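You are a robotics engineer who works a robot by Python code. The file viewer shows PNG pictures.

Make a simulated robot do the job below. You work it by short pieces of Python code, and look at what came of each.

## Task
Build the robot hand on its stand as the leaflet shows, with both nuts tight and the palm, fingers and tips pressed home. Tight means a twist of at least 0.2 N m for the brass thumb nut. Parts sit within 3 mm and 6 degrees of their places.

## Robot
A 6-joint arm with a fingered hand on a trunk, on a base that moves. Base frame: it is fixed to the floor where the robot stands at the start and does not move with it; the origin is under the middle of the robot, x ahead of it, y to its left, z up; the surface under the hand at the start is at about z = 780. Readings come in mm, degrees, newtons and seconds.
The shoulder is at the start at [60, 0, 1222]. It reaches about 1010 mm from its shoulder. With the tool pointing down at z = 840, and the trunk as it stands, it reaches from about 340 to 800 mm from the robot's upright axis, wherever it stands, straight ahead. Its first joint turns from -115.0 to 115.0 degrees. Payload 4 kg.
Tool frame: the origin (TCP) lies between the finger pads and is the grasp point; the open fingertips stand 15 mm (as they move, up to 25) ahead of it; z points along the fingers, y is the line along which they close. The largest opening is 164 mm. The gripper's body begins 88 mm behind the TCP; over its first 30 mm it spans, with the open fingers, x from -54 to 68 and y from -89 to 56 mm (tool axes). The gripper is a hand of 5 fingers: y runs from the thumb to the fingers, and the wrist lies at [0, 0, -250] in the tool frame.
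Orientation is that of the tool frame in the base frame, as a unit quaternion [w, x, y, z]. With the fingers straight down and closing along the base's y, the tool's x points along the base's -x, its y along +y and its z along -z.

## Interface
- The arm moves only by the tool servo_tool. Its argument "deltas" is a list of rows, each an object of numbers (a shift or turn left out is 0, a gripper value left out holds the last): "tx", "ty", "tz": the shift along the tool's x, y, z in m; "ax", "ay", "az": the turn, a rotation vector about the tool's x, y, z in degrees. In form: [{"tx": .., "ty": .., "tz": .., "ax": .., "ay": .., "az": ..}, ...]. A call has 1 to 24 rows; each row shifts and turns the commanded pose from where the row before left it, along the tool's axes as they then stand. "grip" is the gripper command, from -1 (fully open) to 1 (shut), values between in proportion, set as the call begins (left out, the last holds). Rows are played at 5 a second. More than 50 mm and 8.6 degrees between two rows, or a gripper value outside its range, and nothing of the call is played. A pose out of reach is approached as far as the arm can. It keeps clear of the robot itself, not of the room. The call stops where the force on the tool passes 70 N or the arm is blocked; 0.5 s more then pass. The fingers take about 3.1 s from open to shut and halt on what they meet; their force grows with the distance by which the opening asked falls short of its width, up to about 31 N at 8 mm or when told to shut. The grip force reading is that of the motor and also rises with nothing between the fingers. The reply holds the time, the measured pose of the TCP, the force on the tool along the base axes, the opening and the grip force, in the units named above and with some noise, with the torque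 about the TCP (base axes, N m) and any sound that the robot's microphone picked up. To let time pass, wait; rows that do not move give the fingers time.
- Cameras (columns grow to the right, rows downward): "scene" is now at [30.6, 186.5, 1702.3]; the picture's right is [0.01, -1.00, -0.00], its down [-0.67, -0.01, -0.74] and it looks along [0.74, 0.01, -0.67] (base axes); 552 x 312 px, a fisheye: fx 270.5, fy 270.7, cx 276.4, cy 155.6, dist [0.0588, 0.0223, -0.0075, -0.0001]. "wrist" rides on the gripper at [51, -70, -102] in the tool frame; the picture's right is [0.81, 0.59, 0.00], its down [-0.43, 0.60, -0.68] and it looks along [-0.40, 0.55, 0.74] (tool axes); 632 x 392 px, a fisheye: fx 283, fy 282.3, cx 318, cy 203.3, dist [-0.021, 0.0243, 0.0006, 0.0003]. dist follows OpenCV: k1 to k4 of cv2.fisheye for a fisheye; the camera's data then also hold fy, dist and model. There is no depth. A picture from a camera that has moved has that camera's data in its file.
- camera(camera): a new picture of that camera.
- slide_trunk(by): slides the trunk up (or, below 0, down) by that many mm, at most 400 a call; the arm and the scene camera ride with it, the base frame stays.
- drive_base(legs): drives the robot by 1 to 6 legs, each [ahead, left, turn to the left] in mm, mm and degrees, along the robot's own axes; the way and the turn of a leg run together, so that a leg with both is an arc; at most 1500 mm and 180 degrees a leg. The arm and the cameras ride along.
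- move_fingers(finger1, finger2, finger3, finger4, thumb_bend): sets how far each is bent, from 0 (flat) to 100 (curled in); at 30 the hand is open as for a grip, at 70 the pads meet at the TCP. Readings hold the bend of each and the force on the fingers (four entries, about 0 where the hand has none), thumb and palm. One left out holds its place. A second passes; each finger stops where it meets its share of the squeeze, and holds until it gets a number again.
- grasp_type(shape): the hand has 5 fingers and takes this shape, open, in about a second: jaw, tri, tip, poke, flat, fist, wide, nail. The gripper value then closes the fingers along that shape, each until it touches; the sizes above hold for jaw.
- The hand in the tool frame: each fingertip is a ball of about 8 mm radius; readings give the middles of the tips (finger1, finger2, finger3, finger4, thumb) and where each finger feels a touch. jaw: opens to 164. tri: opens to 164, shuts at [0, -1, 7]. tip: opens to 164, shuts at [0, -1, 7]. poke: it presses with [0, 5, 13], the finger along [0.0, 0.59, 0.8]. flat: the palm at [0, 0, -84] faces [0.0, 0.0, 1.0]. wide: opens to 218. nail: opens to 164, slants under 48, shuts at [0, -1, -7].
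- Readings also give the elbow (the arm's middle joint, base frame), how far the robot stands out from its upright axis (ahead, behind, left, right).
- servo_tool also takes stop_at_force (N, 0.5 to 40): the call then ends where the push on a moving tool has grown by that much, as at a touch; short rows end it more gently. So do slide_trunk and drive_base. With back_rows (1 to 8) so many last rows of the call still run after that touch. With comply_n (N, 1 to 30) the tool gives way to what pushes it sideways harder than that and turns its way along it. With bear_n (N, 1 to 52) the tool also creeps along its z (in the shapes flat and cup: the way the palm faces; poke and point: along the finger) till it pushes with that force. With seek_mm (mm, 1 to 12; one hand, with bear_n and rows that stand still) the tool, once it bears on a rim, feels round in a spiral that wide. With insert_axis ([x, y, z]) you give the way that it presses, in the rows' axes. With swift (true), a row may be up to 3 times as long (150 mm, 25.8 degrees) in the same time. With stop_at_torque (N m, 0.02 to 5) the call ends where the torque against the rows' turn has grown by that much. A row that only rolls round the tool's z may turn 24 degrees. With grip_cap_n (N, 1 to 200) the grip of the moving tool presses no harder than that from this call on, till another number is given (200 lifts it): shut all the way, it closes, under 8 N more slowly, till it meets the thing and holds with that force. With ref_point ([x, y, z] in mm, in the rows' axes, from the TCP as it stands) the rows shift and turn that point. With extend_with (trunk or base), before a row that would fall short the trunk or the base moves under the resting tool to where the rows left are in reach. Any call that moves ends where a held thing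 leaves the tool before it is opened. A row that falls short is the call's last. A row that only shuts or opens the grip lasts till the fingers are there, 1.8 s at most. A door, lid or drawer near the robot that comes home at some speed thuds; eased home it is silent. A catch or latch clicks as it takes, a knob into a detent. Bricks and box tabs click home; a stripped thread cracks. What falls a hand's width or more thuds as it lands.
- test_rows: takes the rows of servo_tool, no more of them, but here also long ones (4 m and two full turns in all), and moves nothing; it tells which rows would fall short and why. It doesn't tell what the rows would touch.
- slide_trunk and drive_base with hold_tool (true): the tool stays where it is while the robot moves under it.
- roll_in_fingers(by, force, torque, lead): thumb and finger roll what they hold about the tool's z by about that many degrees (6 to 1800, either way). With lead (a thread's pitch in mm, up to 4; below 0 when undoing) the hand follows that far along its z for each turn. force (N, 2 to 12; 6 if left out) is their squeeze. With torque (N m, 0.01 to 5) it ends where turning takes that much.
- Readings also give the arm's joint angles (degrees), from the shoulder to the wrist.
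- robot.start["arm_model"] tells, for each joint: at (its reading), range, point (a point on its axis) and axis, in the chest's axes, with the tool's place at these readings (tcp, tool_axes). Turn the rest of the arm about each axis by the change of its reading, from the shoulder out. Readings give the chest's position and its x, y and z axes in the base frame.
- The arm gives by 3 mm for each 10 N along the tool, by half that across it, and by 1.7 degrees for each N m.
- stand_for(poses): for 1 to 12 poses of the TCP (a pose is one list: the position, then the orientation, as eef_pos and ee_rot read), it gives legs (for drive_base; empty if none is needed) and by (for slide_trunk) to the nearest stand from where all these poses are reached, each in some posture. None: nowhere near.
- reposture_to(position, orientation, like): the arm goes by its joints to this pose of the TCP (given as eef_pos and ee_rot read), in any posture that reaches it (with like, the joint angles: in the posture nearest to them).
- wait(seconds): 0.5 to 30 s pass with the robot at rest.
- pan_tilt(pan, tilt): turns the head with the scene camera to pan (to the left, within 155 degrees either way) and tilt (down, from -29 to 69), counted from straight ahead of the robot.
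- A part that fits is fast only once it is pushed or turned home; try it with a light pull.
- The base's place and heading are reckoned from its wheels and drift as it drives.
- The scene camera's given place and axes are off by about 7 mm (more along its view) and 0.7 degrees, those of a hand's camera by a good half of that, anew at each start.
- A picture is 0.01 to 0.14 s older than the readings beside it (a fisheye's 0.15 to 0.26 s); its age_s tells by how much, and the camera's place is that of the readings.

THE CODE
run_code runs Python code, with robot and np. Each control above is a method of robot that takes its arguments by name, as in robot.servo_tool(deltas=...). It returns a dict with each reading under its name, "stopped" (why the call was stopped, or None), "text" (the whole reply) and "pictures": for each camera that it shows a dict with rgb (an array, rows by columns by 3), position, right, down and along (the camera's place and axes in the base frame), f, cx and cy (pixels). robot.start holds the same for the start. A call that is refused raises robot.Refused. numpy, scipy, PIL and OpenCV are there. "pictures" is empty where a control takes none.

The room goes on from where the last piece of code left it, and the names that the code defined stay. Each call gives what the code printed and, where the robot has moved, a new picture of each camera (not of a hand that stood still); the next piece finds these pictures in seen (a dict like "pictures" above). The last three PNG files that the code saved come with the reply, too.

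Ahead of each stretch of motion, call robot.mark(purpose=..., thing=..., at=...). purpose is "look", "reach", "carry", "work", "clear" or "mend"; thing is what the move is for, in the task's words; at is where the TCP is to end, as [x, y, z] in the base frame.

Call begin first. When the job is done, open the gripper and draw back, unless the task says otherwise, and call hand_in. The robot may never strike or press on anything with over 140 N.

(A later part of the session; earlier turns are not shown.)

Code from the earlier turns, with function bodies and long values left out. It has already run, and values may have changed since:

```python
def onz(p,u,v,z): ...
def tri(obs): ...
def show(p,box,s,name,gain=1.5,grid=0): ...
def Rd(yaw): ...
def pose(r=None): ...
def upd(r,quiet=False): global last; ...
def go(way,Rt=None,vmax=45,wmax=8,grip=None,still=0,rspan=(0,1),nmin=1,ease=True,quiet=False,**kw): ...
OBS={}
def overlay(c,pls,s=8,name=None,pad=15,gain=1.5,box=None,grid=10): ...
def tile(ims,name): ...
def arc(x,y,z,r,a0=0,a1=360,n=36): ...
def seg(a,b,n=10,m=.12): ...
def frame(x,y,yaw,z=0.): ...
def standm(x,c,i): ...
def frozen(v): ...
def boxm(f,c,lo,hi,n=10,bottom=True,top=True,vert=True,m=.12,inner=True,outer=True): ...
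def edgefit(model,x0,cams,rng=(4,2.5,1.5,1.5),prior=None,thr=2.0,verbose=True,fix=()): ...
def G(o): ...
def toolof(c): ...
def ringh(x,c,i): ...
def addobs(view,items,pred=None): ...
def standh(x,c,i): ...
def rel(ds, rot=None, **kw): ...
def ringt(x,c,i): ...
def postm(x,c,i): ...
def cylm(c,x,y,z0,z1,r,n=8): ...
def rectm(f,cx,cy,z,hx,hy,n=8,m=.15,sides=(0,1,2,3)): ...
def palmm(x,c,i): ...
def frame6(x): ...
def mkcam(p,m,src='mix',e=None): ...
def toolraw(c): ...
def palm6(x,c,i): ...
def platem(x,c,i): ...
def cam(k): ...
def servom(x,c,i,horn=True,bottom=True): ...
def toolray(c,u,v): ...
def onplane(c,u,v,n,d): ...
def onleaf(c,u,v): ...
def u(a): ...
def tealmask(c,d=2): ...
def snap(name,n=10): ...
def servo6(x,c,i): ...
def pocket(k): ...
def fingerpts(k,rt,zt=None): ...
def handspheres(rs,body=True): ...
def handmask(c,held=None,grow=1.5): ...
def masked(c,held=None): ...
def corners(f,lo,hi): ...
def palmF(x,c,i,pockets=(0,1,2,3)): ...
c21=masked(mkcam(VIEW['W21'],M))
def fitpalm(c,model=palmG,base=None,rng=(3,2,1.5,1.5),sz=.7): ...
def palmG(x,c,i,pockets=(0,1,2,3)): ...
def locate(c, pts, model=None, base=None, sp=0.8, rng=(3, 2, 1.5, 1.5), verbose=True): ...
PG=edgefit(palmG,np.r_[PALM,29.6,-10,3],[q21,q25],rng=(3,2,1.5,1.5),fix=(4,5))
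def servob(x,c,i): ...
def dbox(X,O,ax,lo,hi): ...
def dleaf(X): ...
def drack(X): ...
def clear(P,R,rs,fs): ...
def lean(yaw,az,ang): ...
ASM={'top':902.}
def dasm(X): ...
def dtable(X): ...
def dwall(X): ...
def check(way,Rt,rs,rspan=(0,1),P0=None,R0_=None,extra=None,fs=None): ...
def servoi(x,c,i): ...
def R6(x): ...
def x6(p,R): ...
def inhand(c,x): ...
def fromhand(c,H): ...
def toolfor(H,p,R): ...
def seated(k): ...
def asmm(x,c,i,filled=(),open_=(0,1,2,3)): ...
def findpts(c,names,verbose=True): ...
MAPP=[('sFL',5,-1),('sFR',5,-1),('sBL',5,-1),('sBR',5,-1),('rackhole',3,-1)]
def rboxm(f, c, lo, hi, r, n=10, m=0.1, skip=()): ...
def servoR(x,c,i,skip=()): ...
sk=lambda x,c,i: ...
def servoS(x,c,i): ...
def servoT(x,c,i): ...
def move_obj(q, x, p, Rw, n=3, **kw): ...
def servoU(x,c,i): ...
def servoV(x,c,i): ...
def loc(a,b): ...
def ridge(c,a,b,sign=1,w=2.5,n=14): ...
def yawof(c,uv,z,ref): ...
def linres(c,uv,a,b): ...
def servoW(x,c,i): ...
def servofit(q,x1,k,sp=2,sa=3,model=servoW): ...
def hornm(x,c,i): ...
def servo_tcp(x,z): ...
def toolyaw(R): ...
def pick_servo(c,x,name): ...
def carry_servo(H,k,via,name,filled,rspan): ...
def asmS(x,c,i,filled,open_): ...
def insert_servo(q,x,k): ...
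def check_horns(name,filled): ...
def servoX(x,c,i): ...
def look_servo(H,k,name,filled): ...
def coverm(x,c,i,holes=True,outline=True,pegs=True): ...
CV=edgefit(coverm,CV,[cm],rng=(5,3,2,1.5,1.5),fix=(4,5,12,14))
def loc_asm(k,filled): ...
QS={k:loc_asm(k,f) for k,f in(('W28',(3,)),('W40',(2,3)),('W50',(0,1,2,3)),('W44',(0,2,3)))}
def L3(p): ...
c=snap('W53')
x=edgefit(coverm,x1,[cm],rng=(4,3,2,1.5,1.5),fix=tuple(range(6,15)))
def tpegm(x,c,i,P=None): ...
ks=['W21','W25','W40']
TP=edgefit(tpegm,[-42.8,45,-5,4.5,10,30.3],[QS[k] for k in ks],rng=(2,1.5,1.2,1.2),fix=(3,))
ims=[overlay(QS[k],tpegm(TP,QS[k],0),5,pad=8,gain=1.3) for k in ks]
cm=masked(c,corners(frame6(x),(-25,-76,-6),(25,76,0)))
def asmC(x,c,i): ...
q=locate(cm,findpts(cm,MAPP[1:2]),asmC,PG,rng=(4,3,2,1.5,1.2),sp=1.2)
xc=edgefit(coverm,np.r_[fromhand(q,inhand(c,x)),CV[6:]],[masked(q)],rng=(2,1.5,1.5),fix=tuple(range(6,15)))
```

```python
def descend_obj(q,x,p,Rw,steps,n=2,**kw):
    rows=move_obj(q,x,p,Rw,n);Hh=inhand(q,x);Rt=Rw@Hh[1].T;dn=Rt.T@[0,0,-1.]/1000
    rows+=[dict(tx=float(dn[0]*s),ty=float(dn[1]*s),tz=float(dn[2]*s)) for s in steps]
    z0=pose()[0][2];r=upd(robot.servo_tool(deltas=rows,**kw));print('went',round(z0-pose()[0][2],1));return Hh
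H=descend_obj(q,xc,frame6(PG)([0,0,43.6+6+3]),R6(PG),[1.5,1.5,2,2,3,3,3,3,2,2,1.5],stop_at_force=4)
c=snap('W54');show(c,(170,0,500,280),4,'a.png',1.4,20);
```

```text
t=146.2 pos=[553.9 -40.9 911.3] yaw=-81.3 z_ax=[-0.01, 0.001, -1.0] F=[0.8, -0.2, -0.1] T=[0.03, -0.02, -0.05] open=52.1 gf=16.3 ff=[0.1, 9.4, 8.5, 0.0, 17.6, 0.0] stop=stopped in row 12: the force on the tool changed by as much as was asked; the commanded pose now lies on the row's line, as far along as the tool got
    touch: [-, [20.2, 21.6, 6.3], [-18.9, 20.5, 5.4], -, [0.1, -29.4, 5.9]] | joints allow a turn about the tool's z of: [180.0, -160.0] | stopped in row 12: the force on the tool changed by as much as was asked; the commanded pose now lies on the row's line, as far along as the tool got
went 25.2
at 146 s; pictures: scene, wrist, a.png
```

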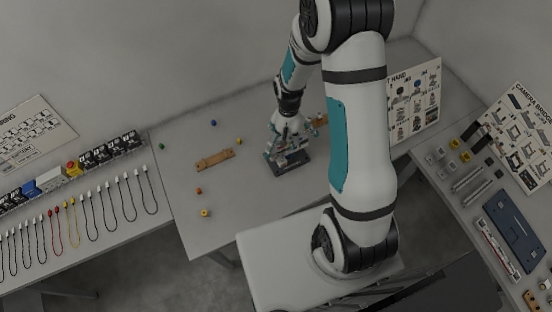

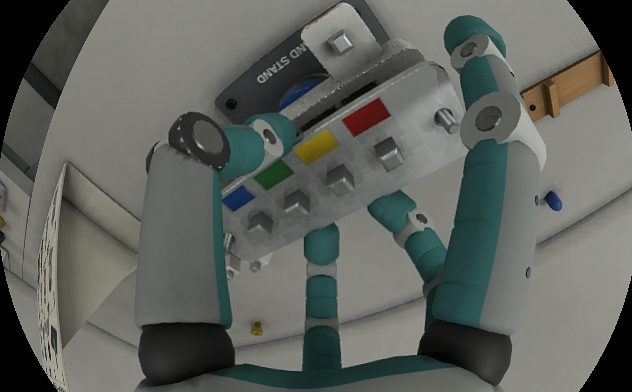

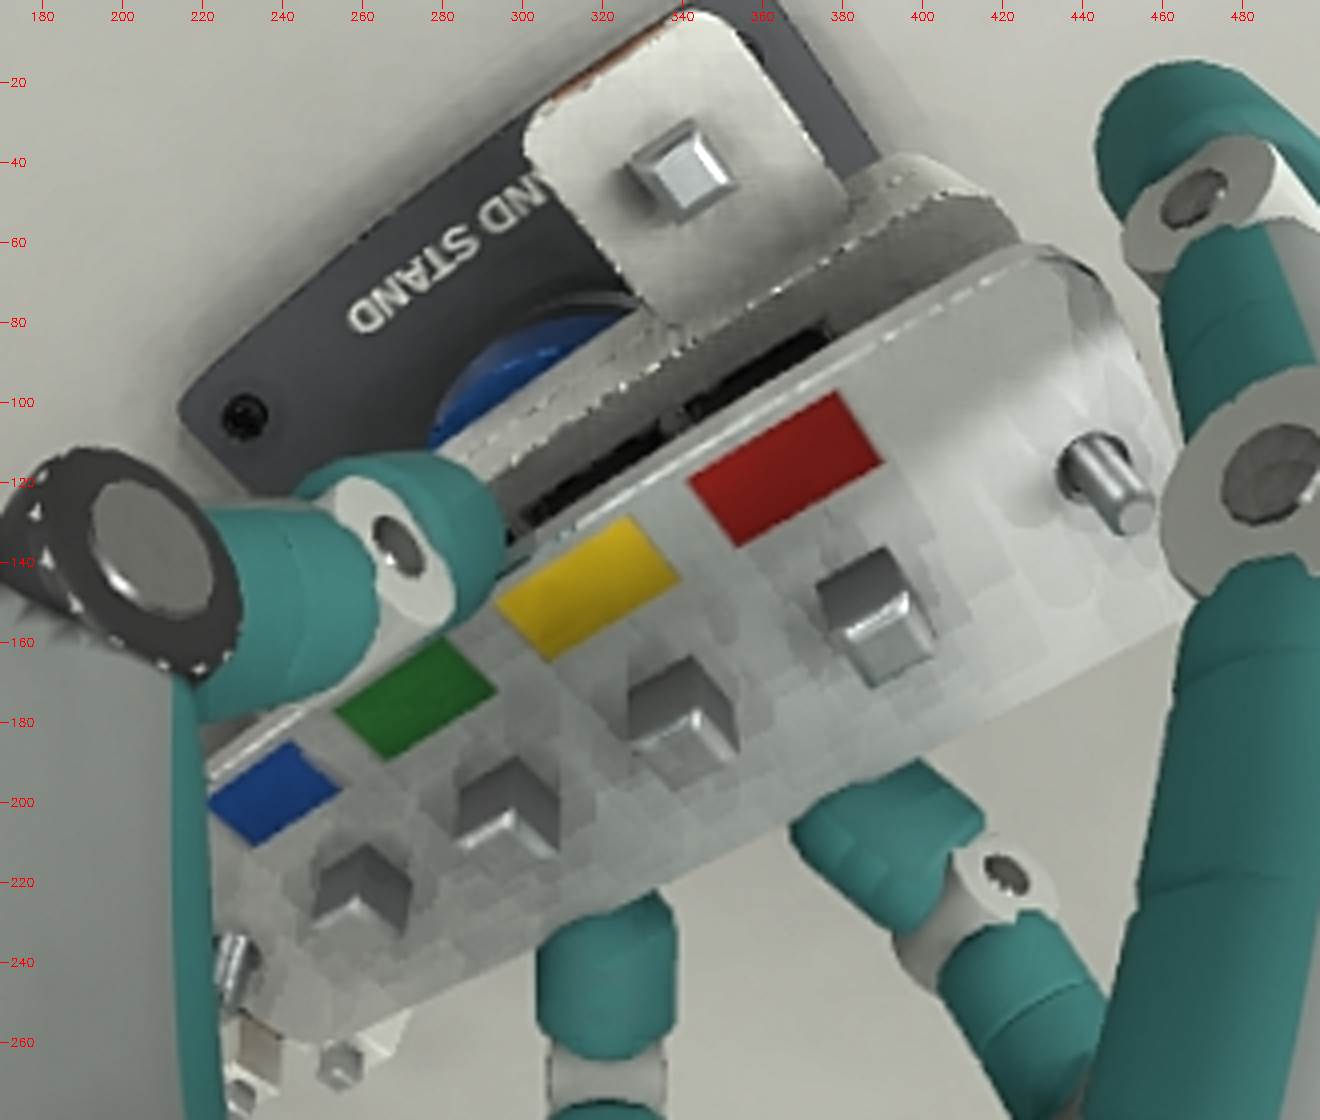

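```python
robot.mark(purpose='clear',thing='cover plate',at=[554,-41,960])
r=upd(robot.grasp_type(shape='tip'))
c=snap('W55');cm=masked(c,corners(frame6(np.r_[frame6(PG)([0,0,31.5]),PG[3:6]]),(-25,-76,-6),(25,76,0)))
q=locate(cm,findpts(cm,MAPP[1:2]),asmC,PG,rng=(4,3,2,1.5,1.2),sp=1.2)
COV=edgefit(coverm,np.r_[frame6(PG)([0,0,31.5]),PG[3:6],CV[6:]],[masked(q)],rng=(3,2,1.5,1.5),fix=tuple(range(6,15)));print(L3(COV[:3]))
tile([show(cam('W23'),(572,60,632,130),9,None,1.3,10),show(cam('W29'),(595,205,632,260),10,None,1.4,10),show(cam('W14'),(243,262,283,307),12,None,1.4,10)],'a.png')
tile([show(cam('W15'),(236,312,276,357),12,None,1.4,10),show(cam('W10'),(86,278,122,315),12,None,1.4,10)],'b.png')
```

```text
t=147.1 pos=[553.7 -40.8 911.3] yaw=-81.3 z_ax=[-0.01, 0.001, -1.0] F=[0.0, -0.3, 0.8] T=[-0.02, -0.02, 0.02] open=151.8 gf=0.1 ff=[0.1, 0.0, 0.0, 0.0, 0.0, 0.1] stop=None
sFR [230.8  104.87] [ 0.25 -0.51] 4.02
fit [ 0.12  0.53  2.23  0.    0.01 -0.01] sd [0.21 0.15 0.5  0.04 0.04 0.04] n 71 medres px 0.15
fit [550.15 -39.87 910.61   9.    -0.1    0.5    4.12 -17.76   4.9    8.53  25.11  75.64   5.     4.49  10.  ] sd [0.08 0.05 0.12 0.09 0.14 0.24] n 243 medres px 0.21
[-0.09  0.15 33.34]
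at 147 s; pictures: scene, wrist, a.png, b.png
```

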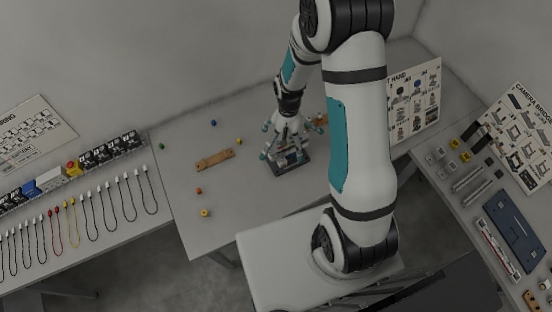

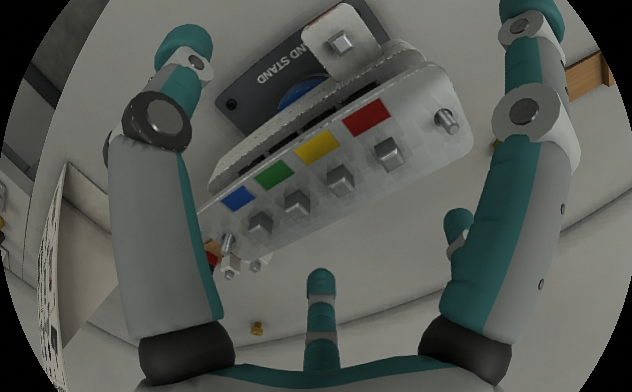

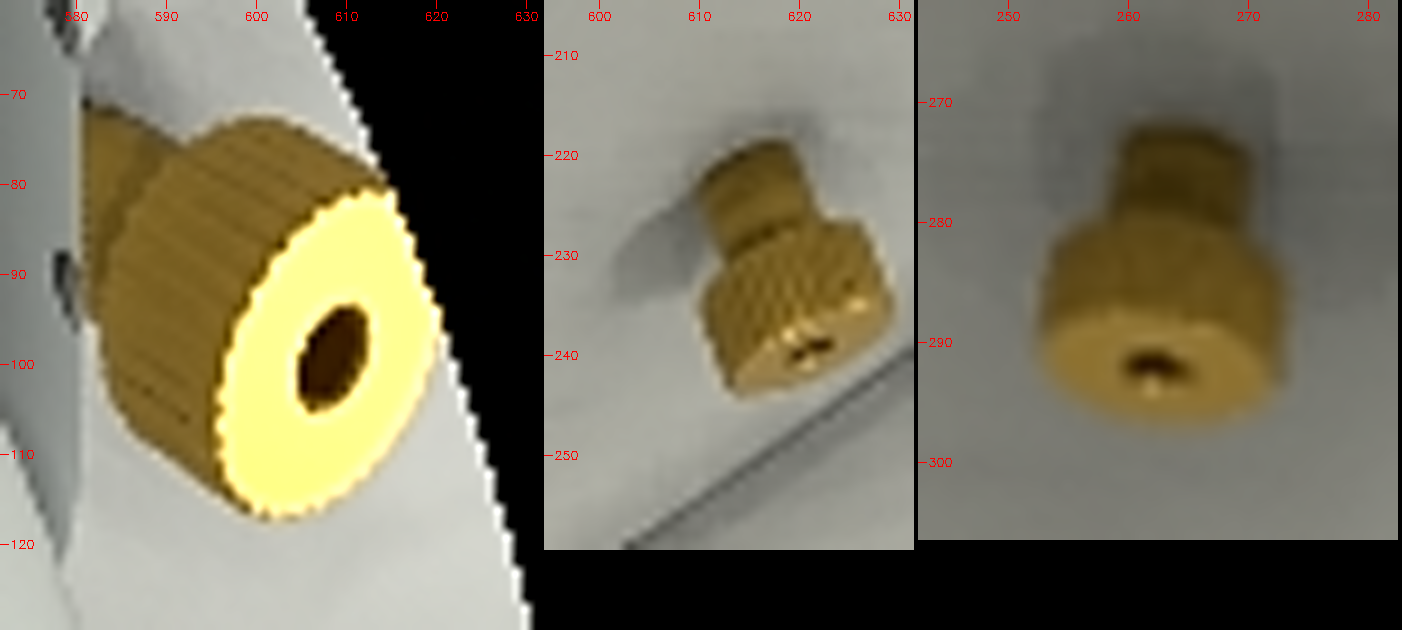

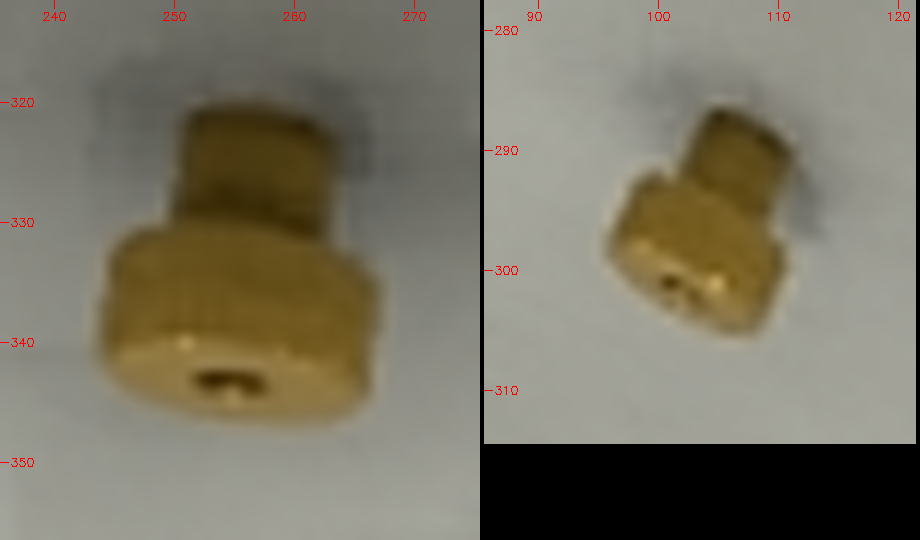

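```python
def cylf(f,c,z0,z1,r,n=8,top=True,bot=True,span=80):
    O=f([0,0,0]);A=np.stack([f(e)-O for e in np.eye(3)],1);cl=A.T@(c['position']-O);az=np.arctan2(-cl[1],-cl[0]);D=np.hypot(cl[0],cl[1]);da=np.pi/2+np.arcsin(min(r/D,.99));o=[]
    P=lambda a,z:f(np.stack([r*np.cos(a),r*np.sin(a),a*0+z],-1))
    for s in(1,-1): o.append((seg(P(np.array(az+s*da),z0),P(np.array(az+s*da),z1),n),0))
    a=np.radians(np.linspace(-span,span,14))
    if top: o.append((P(az+a,z1),0))
    if bot: o.append((P(az+np.pi+a*.85,z0),0))
    return o
# pose6 (origin at the top), head r, head h, total h, shank r, hole r
def nutm(x,c,i,shank=True):
    f=frame6(x);o=cylf(f,c,-x[7],0,x[6],bot=False)
    a=np.linspace(0,2*np.pi,20);o+=[(f(np.stack([x[6]*np.cos(a),x[6]*np.sin(a),a*0],1)),0),(f(np.stack([x[10]*np.cos(a),x[10]*np.sin(a),a*0],1)),0)]
    if shank: o+=cylf(f,c,-x[8],-x[8]+6,x[9],4,top=False)
    return o
X,e=tri([(cam('W14'),262.3,292.3),(cam('W29'),621,239.3),(cam('W15'),254.7,343.5),(cam('W10'),102,301.5)]);print(X,e)
ks=['W14','W15','W29']
N2=edgefit(nutm,[*X,0,0,0,11,12,24,6.5,3],[cam(k) for k in ks],rng=(3,2,1.5,1.5),fix=(3,4,5))
p=onz(cam('W23'),608.5,99,N2[2]);print(p,onz(cam('W1'),442,253.5,N2[2]))
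N1=edgefit(lambda x,c,i:nutm(x,c,i,False),[*p,0,0,0,*N2[6:]],[cam('W23')],rng=(3,2,1.5,1.5),fix=(2,3,4,5,8,9))
tile([overlay(cam(k),nutm(N2,cam(k),0),9,pad=5) for k in ks]+[overlay(cam('W23'),nutm(N1,cam('W23'),0),7,pad=5,gain=1.2)],'a.png')
```

```text
[ 910.39 -371.    804.92] [array([0.02, 0.07]), array([0.08, 0.15]), array([-0.25, -0.66]), array([0.05, 0.3 ])]
fit [ 910.76 -371.14  804.36    0.      0.      0.     12.47   11.58   24.84    7.33    0.65] sd [ 0.21  0.27  0.18  0.12 39.2   0.25  0.18  0.37] n 266 medres px 0.27
[423.24 304.68 804.36] [425.57 294.54 804.36]
fit [423.28 304.89 804.36   0.     0.     0.    11.56   9.57  24.84   7.33   3.82] sd [ 0.11  0.14  0.12 40.06  0.12] n 67 medres px 0.15
at 147 s; pictures: a.png
```

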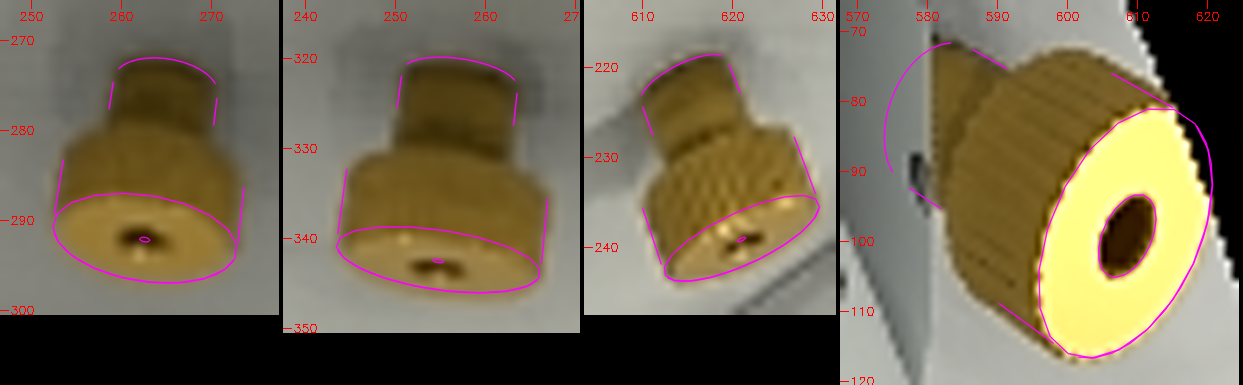

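```python
ASM['top']=922.;ASM['extra']=[([-26,-76,877],[26,76,911])]
T=np.array([423.3,304.8,848]);Rt=Rd(-81);P,R=pose()
way=[P+[0,0,48],[450,240,945],T];rs=[118,50,50,118,50]
o=check(way,Rt,rs,(.1,.8))
robot.mark(purpose='reach',thing='brass thumb nut',at=[423.3,304.8,805.5])
r=go(way,Rt,vmax=42,rspan=(.1,.8),still=2,grip=G(48),grip_cap_n=12);print(r['fingertips'],r['bend'])
c=snap('W56');cm=masked(c)
N1=edgefit(nutm,[423.3,304.8,804.6,0,0,0,12,12,24,7,3.6],[cm],rng=(6,4,2,1.5,1.5),fix=(2,3,4,5,7,8));print(c['tool'][0])
overlay(c,nutm(N1,c,0),8,'a.png',pad=25,gain=1.3);
```

```text
{'leaf': (177.3, np.float64(0.05)), 'rack': (96.1, np.float64(0.0)), 'asm': (19.8, np.float64(0.26)), 'table': (52.4, np.float64(0.98)), 'wall': (344.6, np.float64(0.0))} every row is in reach
t=150.9 pos=[423.8 305.2 848.8] yaw=-80.9 z_ax=[0.005, 0.003, -1.0] F=[-0.8, -0.1, 0.3] T=[0.0, 0.01, -0.02] open=48.5 gf=0.0 ff=[0.0, 0.0, 0.0, 0.0, 0.0, 0.1] stop=None
    mean force: [0.19, 0.21, -0.08] | joints allow a turn about the tool's z of: [130.0, -210.0]
[[112.8, -36.7, -10.7], [18.9, 25.9, 6.4], [-18.8, 25.5, 5.7], [-111.8, -36.3, -10.0], [0.0, -31.5, 7.0]] [0.0, 58.0, 58.0, 0.0, 58.0]
fit [423.37 306.7  804.6    0.     0.     0.    11.87  12.    24.     8.1    3.59] sd [0.12 0.11 0.12 0.21 0.13] n 83 medres px 0.37
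[424.05 306.15 848.4 ]
at 151 s; pictures: scene, wrist, a.png
```

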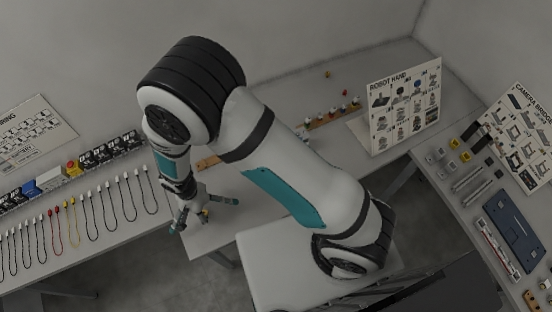

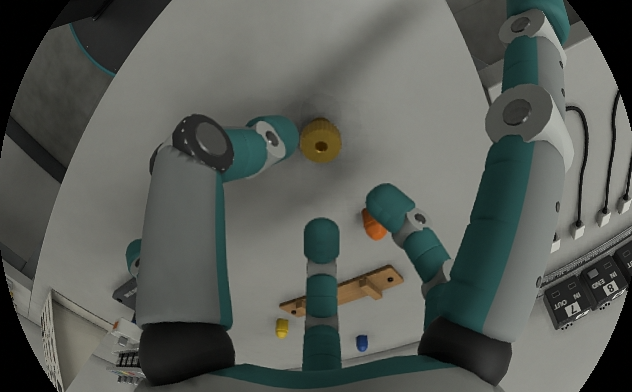

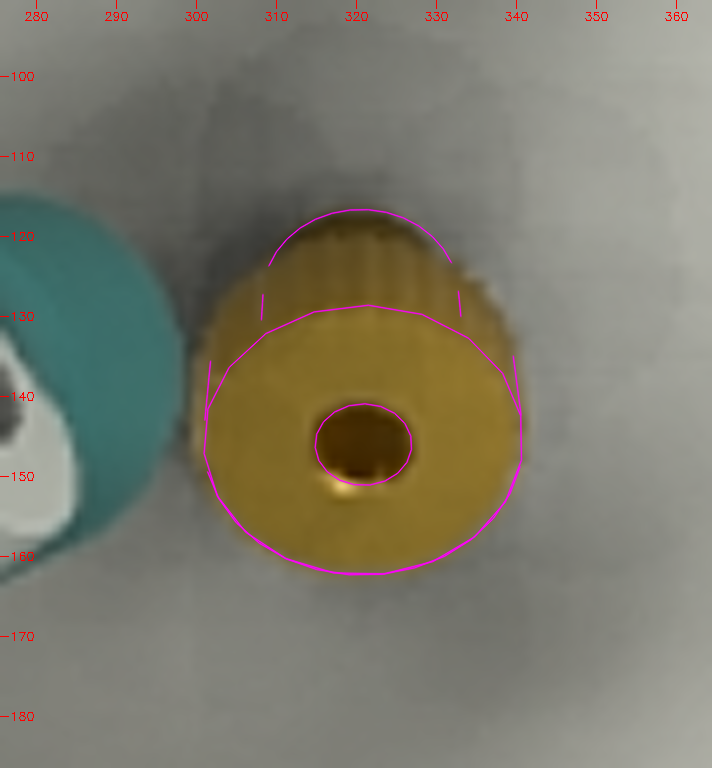

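```python
def level(R):
    # world rotvec (deg) that makes the tool point straight down
    return np.degrees(np.cross(R[:,2],[0,0,-1.]))
def down_to(c,p,dy=0,extra_rot=None):
    Pc,Rc=c['tool'];d=np.array(p)-Pc;h=d*[1,1,0];v=d*[0,0,1];lv=level(Rc)+[0,0,dy]
    return rel([h*.5+v*.15,h*.5+v*.25,v*.28,v*.2,v*.12],rot=[lv/2]*2)
r=down_to(c,[N1[0]+.3,N1[1],805.8])
r=upd(robot.servo_tool(deltas=[{'tx':0.}]*4,grip=1.,grip_cap_n=12));print(r['fingertips'],r['bend'])
c=snap('W57');Pc,Rc=c['tool']
def nuth(x,c,i):
    f=frame6(x);a=np.linspace(0,2*np.pi,30)
    o=[(f(np.stack([x[6]*np.cos(a),x[6]*np.sin(a),a*0],1)),0),(f(np.stack([x[10]*np.cos(a),x[10]*np.sin(a),a*0],1)),0)]
    o+=cylf(f,c,-x[7],0,x[6],top=False,span=50)[2:]+cylf(f,c,-x[8],-x[8]+3,x[9],4,top=False,span=70)[2:]
    return o
x=edgefit(nuth,[Pc[0],Pc[1],804.6,0,0,0,12,12,24,7.3,3.6],[c],rng=(6,4,2,1.5,1.5),fix=(2,3,4,5));H=inhand(c,x);print(H[0])
overlay(c,nuth(x,c,0),9,'a.png',pad=20,gain=1.6);
```

```text
t=152.4 pos=[423.7 305.9 806.6] yaw=-80.8 z_ax=[0.0, -0.006, -1.0] F=[0.7, -0.2, 0.5] T=[-0.02, 0.02, 0.0] open=48.5 gf=0.1 ff=[0.0, 0.0, 0.0, 0.1, 0.0, 0.1] stop=None
    joints allow a turn about the tool's z of: [130.0, -210.0]
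t=154.9 pos=[424.1 305.7 806.2] yaw=-80.8 z_ax=[0.0, -0.006, -1.0] F=[-0.1, 0.5, -0.6] T=[0.03, 0.01, -0.02] open=18.9 gf=8.1 ff=[0.0, 6.2, 4.9, 0.0, 9.6, 0.1] stop=None
    mean force: [0.0, 0.1, 0.28] | touch: [-, [6.3, 10.4, 7.5], [-7.6, 10.9, 5.6], -, [-0.7, -13.5, 6.7]] | joints allow a turn about the tool's z of: [130.0, -210.0]
[[96.7, -31.4, 1.1], [10.0, 13.7, 6.3], [-11.0, 14.5, 5.1], [-97.5, -31.2, 1.9], [0.8, -18.6, 7.6]] [20.0, 66.0, 65.0, 20.0, 65.0]
code96:3: RuntimeWarning: invalid value encountered in arcsin
  O=f([0,0,0]);A=np.stack([f(e)-O for e in np.eye(3)],1);cl=A.T@(c['position']-O);az=np.arctan2(-cl[1],-cl[0]);D=np.hypot(cl[0],cl[1]);da=np.pi/2+np.arcsin(min(r/D,.99));o=[]
fit [424.12 304.49 804.6    0.     0.     0.    12.33  10.17  25.92   6.21   3.52] sd [0.12 0.15 0.2  0.51 1.42 0.81 0.1 ] n 64 medres px 0.22
[-1.4   0.34  1.14]
at 155 s; pictures: scene, wrist, a.png
```

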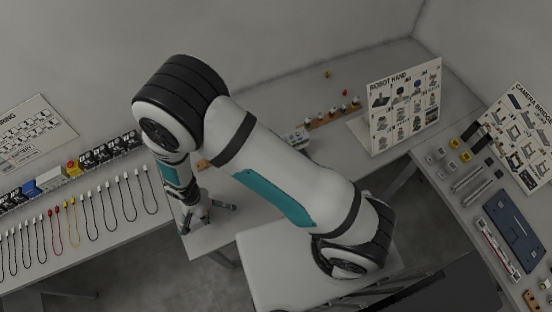

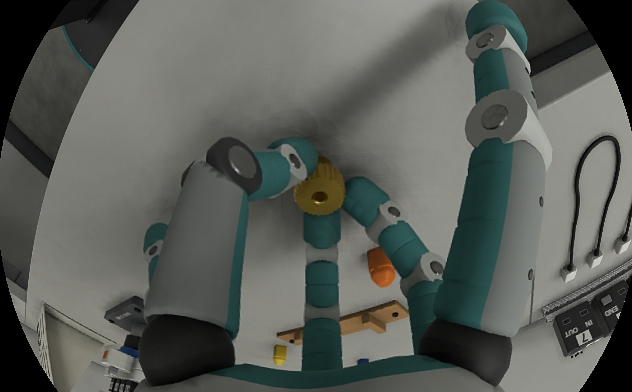

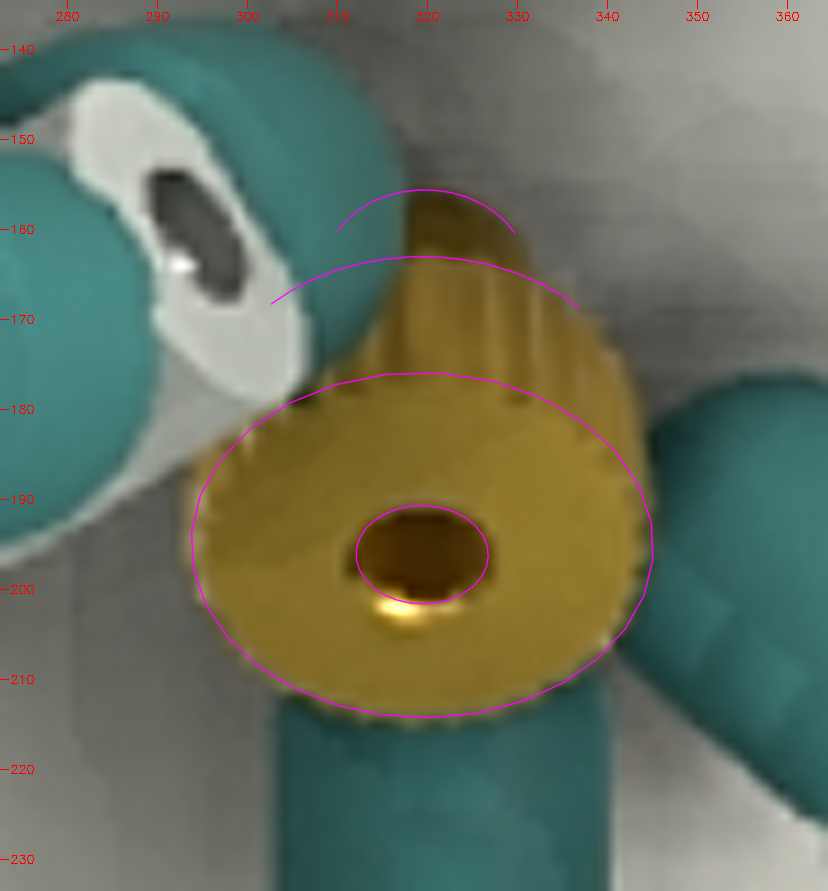

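```python
ND=np.array([12.3,11,24,7.2,3.5])
STUD={1:frame6(PG)([0,66.1,44]),-1:frame6(PG)([0,-66.1,44])}
Rt=Rd(-81);T=STUD[1]+[0,0,24+6]-Rt@H[0];P,R=pose()
way=[P+[0,0,110],[T[0]-15,T[1]+45,975],T];o=check(way,Rt,[102,18,18,102,18],extra=np.array([[0,0,15,8]]))
robot.mark(purpose='carry',thing='brass thumb nut',at=(T-[0,0,8]).tolist())
r=go(way,Rt,vmax=40,still=2);print(r['fingertips'])
def asmD(x,c,i,pegs=(0,1,2,3),tpeg=True):
    f=frame6(COV);o=coverm(COV,c,i,holes=False,pegs=False)
    for k in pegs:
        f2=lambda p,k=k:f(np.asarray(p,float)+[0,(k-1.5)*25,0]);o+=boxm(f2,c,(-4.5,-4.5,0),(4.5,4.5,9),5,top=False,m=.2)
    if tpeg: o+=tpegm(TP,c,i)
    return o
def look_nut(name,H,s):
    c=snap(name);Pc,Rc=c['tool'];x1=np.r_[Pc+Rc@H[0],0,0,0,ND]
    cm=masked(c,corners(frame6(x1),(-11,-11,-22),(11,11,0)))
    q=locate(cm,findpts(cm,MAPP[:2]),asmD,PG,rng=(5,3,2,1.5,1.2),sp=1.2);q['mask']=tealmask(q)
    Pc,Rc=q['tool'];x1=np.r_[Pc+Rc@H[0],0,0,0,ND]
    x=edgefit(nuth,x1,[q],rng=(4,2,1.5,1.5),fix=(3,6,7,8,9,10),prior=lambda y:[(y[2]-x1[2])/.5,y[4]/1.5,y[5]/1.5])
    print('in hand',inhand(q,x)[0],'bottom - stud',frame6(x)([0,0,-24])-STUD[s],'top - stud',x[:3]-STUD[s])
    overlay(q,nuth(x,q,0)+asmD(PG,q,0)+cylf(frame6([*STUD[s],0,0,0]),q,-10,0,3),5,'a.png',box=(200,30,500,260),gain=1.5,grid=20)
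    return q,x
q,x=look_nut('W58',H,1)
```

```text
{'leaf': (260.7, np.float64(0.98)), 'rack': (151.4, np.float64(0.98)), 'asm': (9.1, np.float64(0.98)), 'table': (10.5, np.float64(0.0)), 'wall': (359.7, np.float64(0.98))} every row is in reach
t=158.1 pos=[536.7  26.3 950.8] yaw=-80.8 z_ax=[0.001, 0.002, -1.0] F=[0.0, 0.4, -1.0] T=[-0.02, 0.01, 0.02] open=18.9 gf=8.4 ff=[0.0, 6.1, 4.3, 0.0, 9.2, 0.0] stop=None
    mean force: [0.25, -0.53, -0.77] | touch: [-, [5.9, 9.1, 7.5], [-8.2, 9.6, 5.9], -, [-1.0, -12.9, 6.5]] | joints allow a turn about the tool's z of: [170.0, -170.0]
[[88.6, -28.6, 4.3], [10.0, 13.7, 6.3], [-11.0, 14.5, 5.1], [-89.1, -29.3, 5.0], [0.8, -18.6, 7.6]]
sFL [288.6   58.72] [-0.02 -0.57] 3.41
fit [ 0.57  0.03  0.67 -0.    0.    0.01] sd [0.27 0.25 0.53 0.04 0.04 0.04] n 66 medres px 0.36
fit [538.1   25.54 949.69   0.    -0.66   0.14  12.3   11.    24.     7.2    3.5 ] sd [0.26 0.17 0.31 0.75 0.87] n 65 medres px 0.29
in hand [-1.22  0.29  1.14] bottom - stud [-1.72  0.01  4.42] top - stud [-1.66  0.28 28.41]
at 158 s; pictures: scene, wrist, a.png
```

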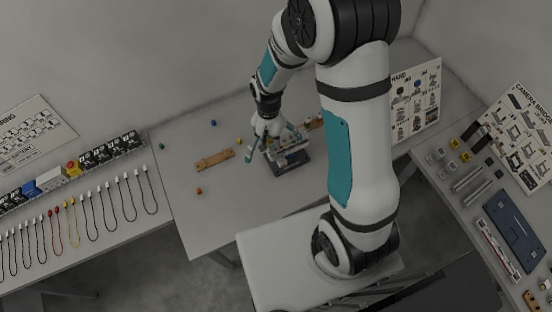

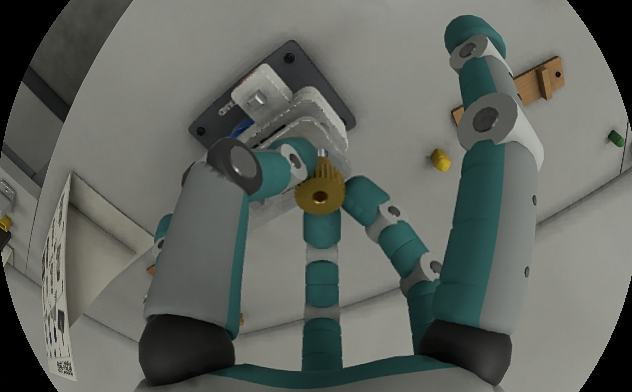

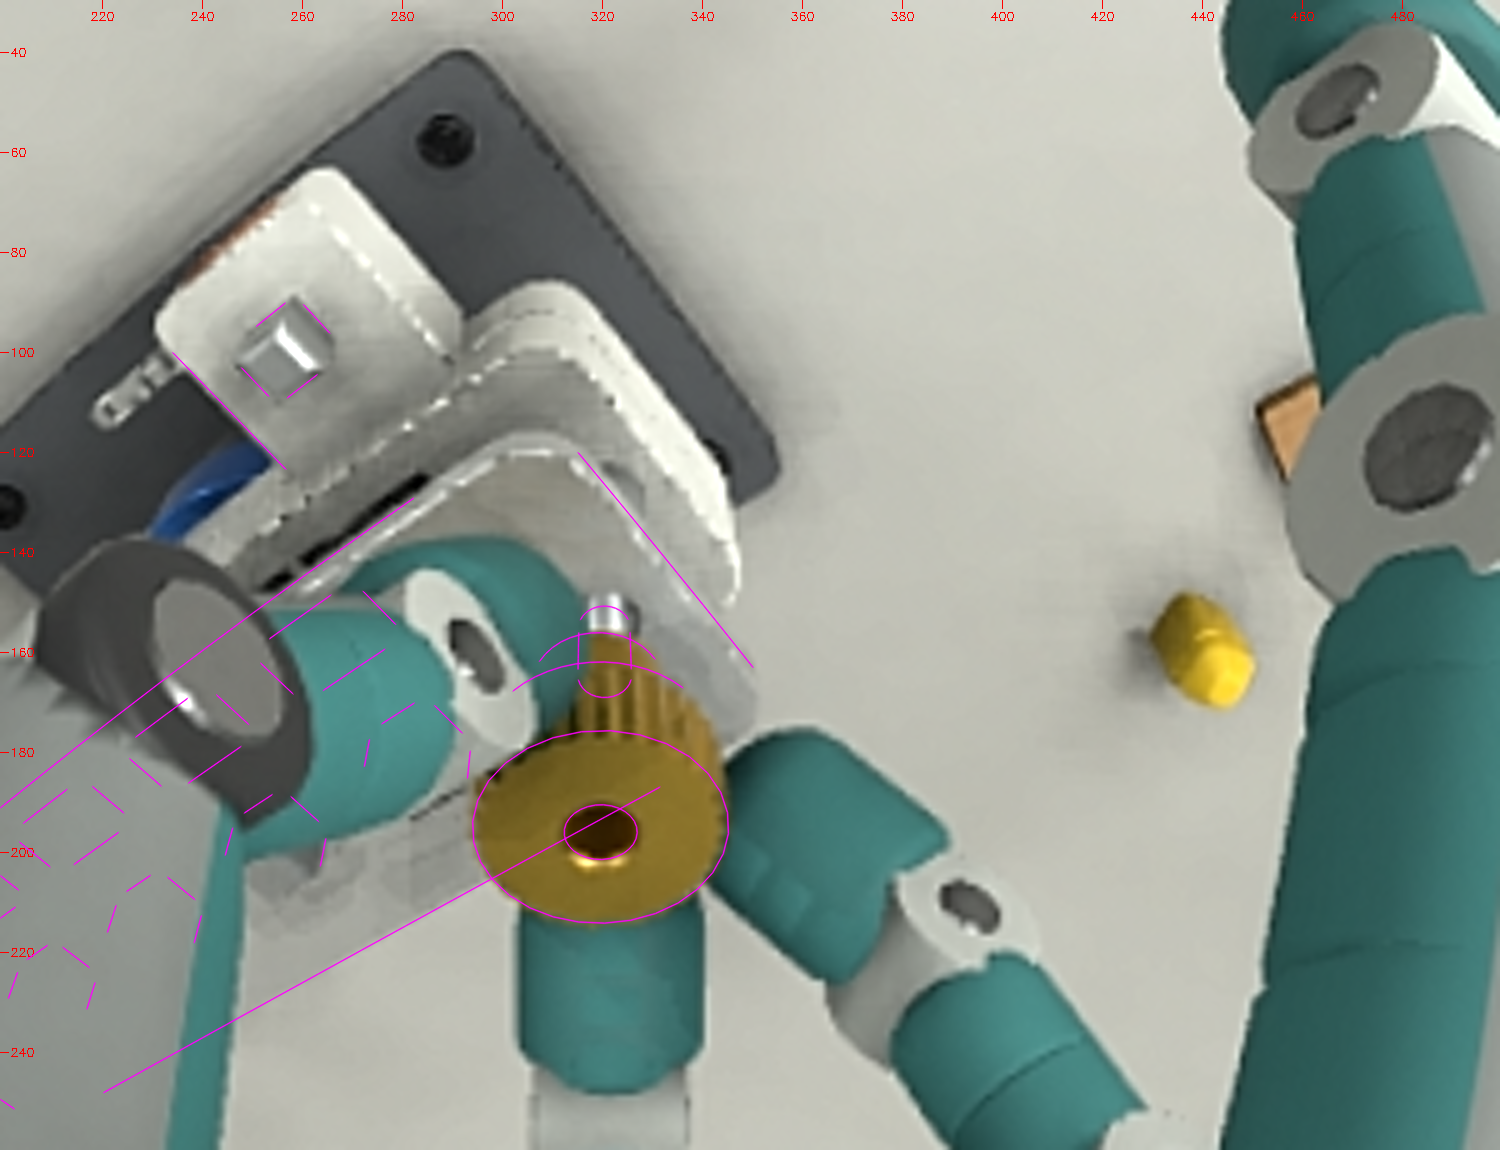

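```python
z0=pose()[0][2]
r=rel([[1.7,-.1,-1]]+[[0,0,-1.2]]*4+[[0,0,-1.6]]*7,stop_at_force=3);print('went',z0-pose()[0][2])
H=inhand(q,x)
q,x=look_nut('W59',H,1)
```

```text
t=160.7 pos=[539.1  26.5 938.5] yaw=-80.8 z_ax=[0.001, 0.002, -1.0] F=[1.0, -0.1, -2.9] T=[0.03, 0.0, -0.04] open=19.0 gf=9.1 ff=[0.1, 6.2, 4.8, 0.0, 9.2, 0.0] stop=stopped in row 11: the force on the tool changed by as much as was asked; the commanded pose now lies on the row's line, as far along as the tool got
    touch: [-, [6.1, 9.7, 7.1], [-8.3, 9.9, 5.5], -, [-0.5, -11.5, 6.7]] | joints allow a turn about the tool's z of: [170.0, -170.0] | stopped in row 11: the force on the tool changed by as much as was asked; the commanded pose now lies on the row's line, as far along as the tool got
went 12.299999999999955
sFL [285.93  59.27] [0.34 0.3 ] 3.16
fit [-0.42  0.23  0.57 -0.01 -0.   -0.  ] sd [0.24 0.26 0.52 0.04 0.04 0.04] n 59 medres px 0.25
fit [540.46  25.32 937.94   0.     0.59   3.04  12.3   11.    24.     7.2    3.5 ] sd [0.38 0.21 0.49 0.77 1.11] n 69 medres px 0.28
in hand [-1.89  0.84  1.31] bottom - stud [-0.58  0.3  -7.3 ] top - stud [ 0.69  0.06 16.67]
at 161 s; pictures: scene, wrist, a.png
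```

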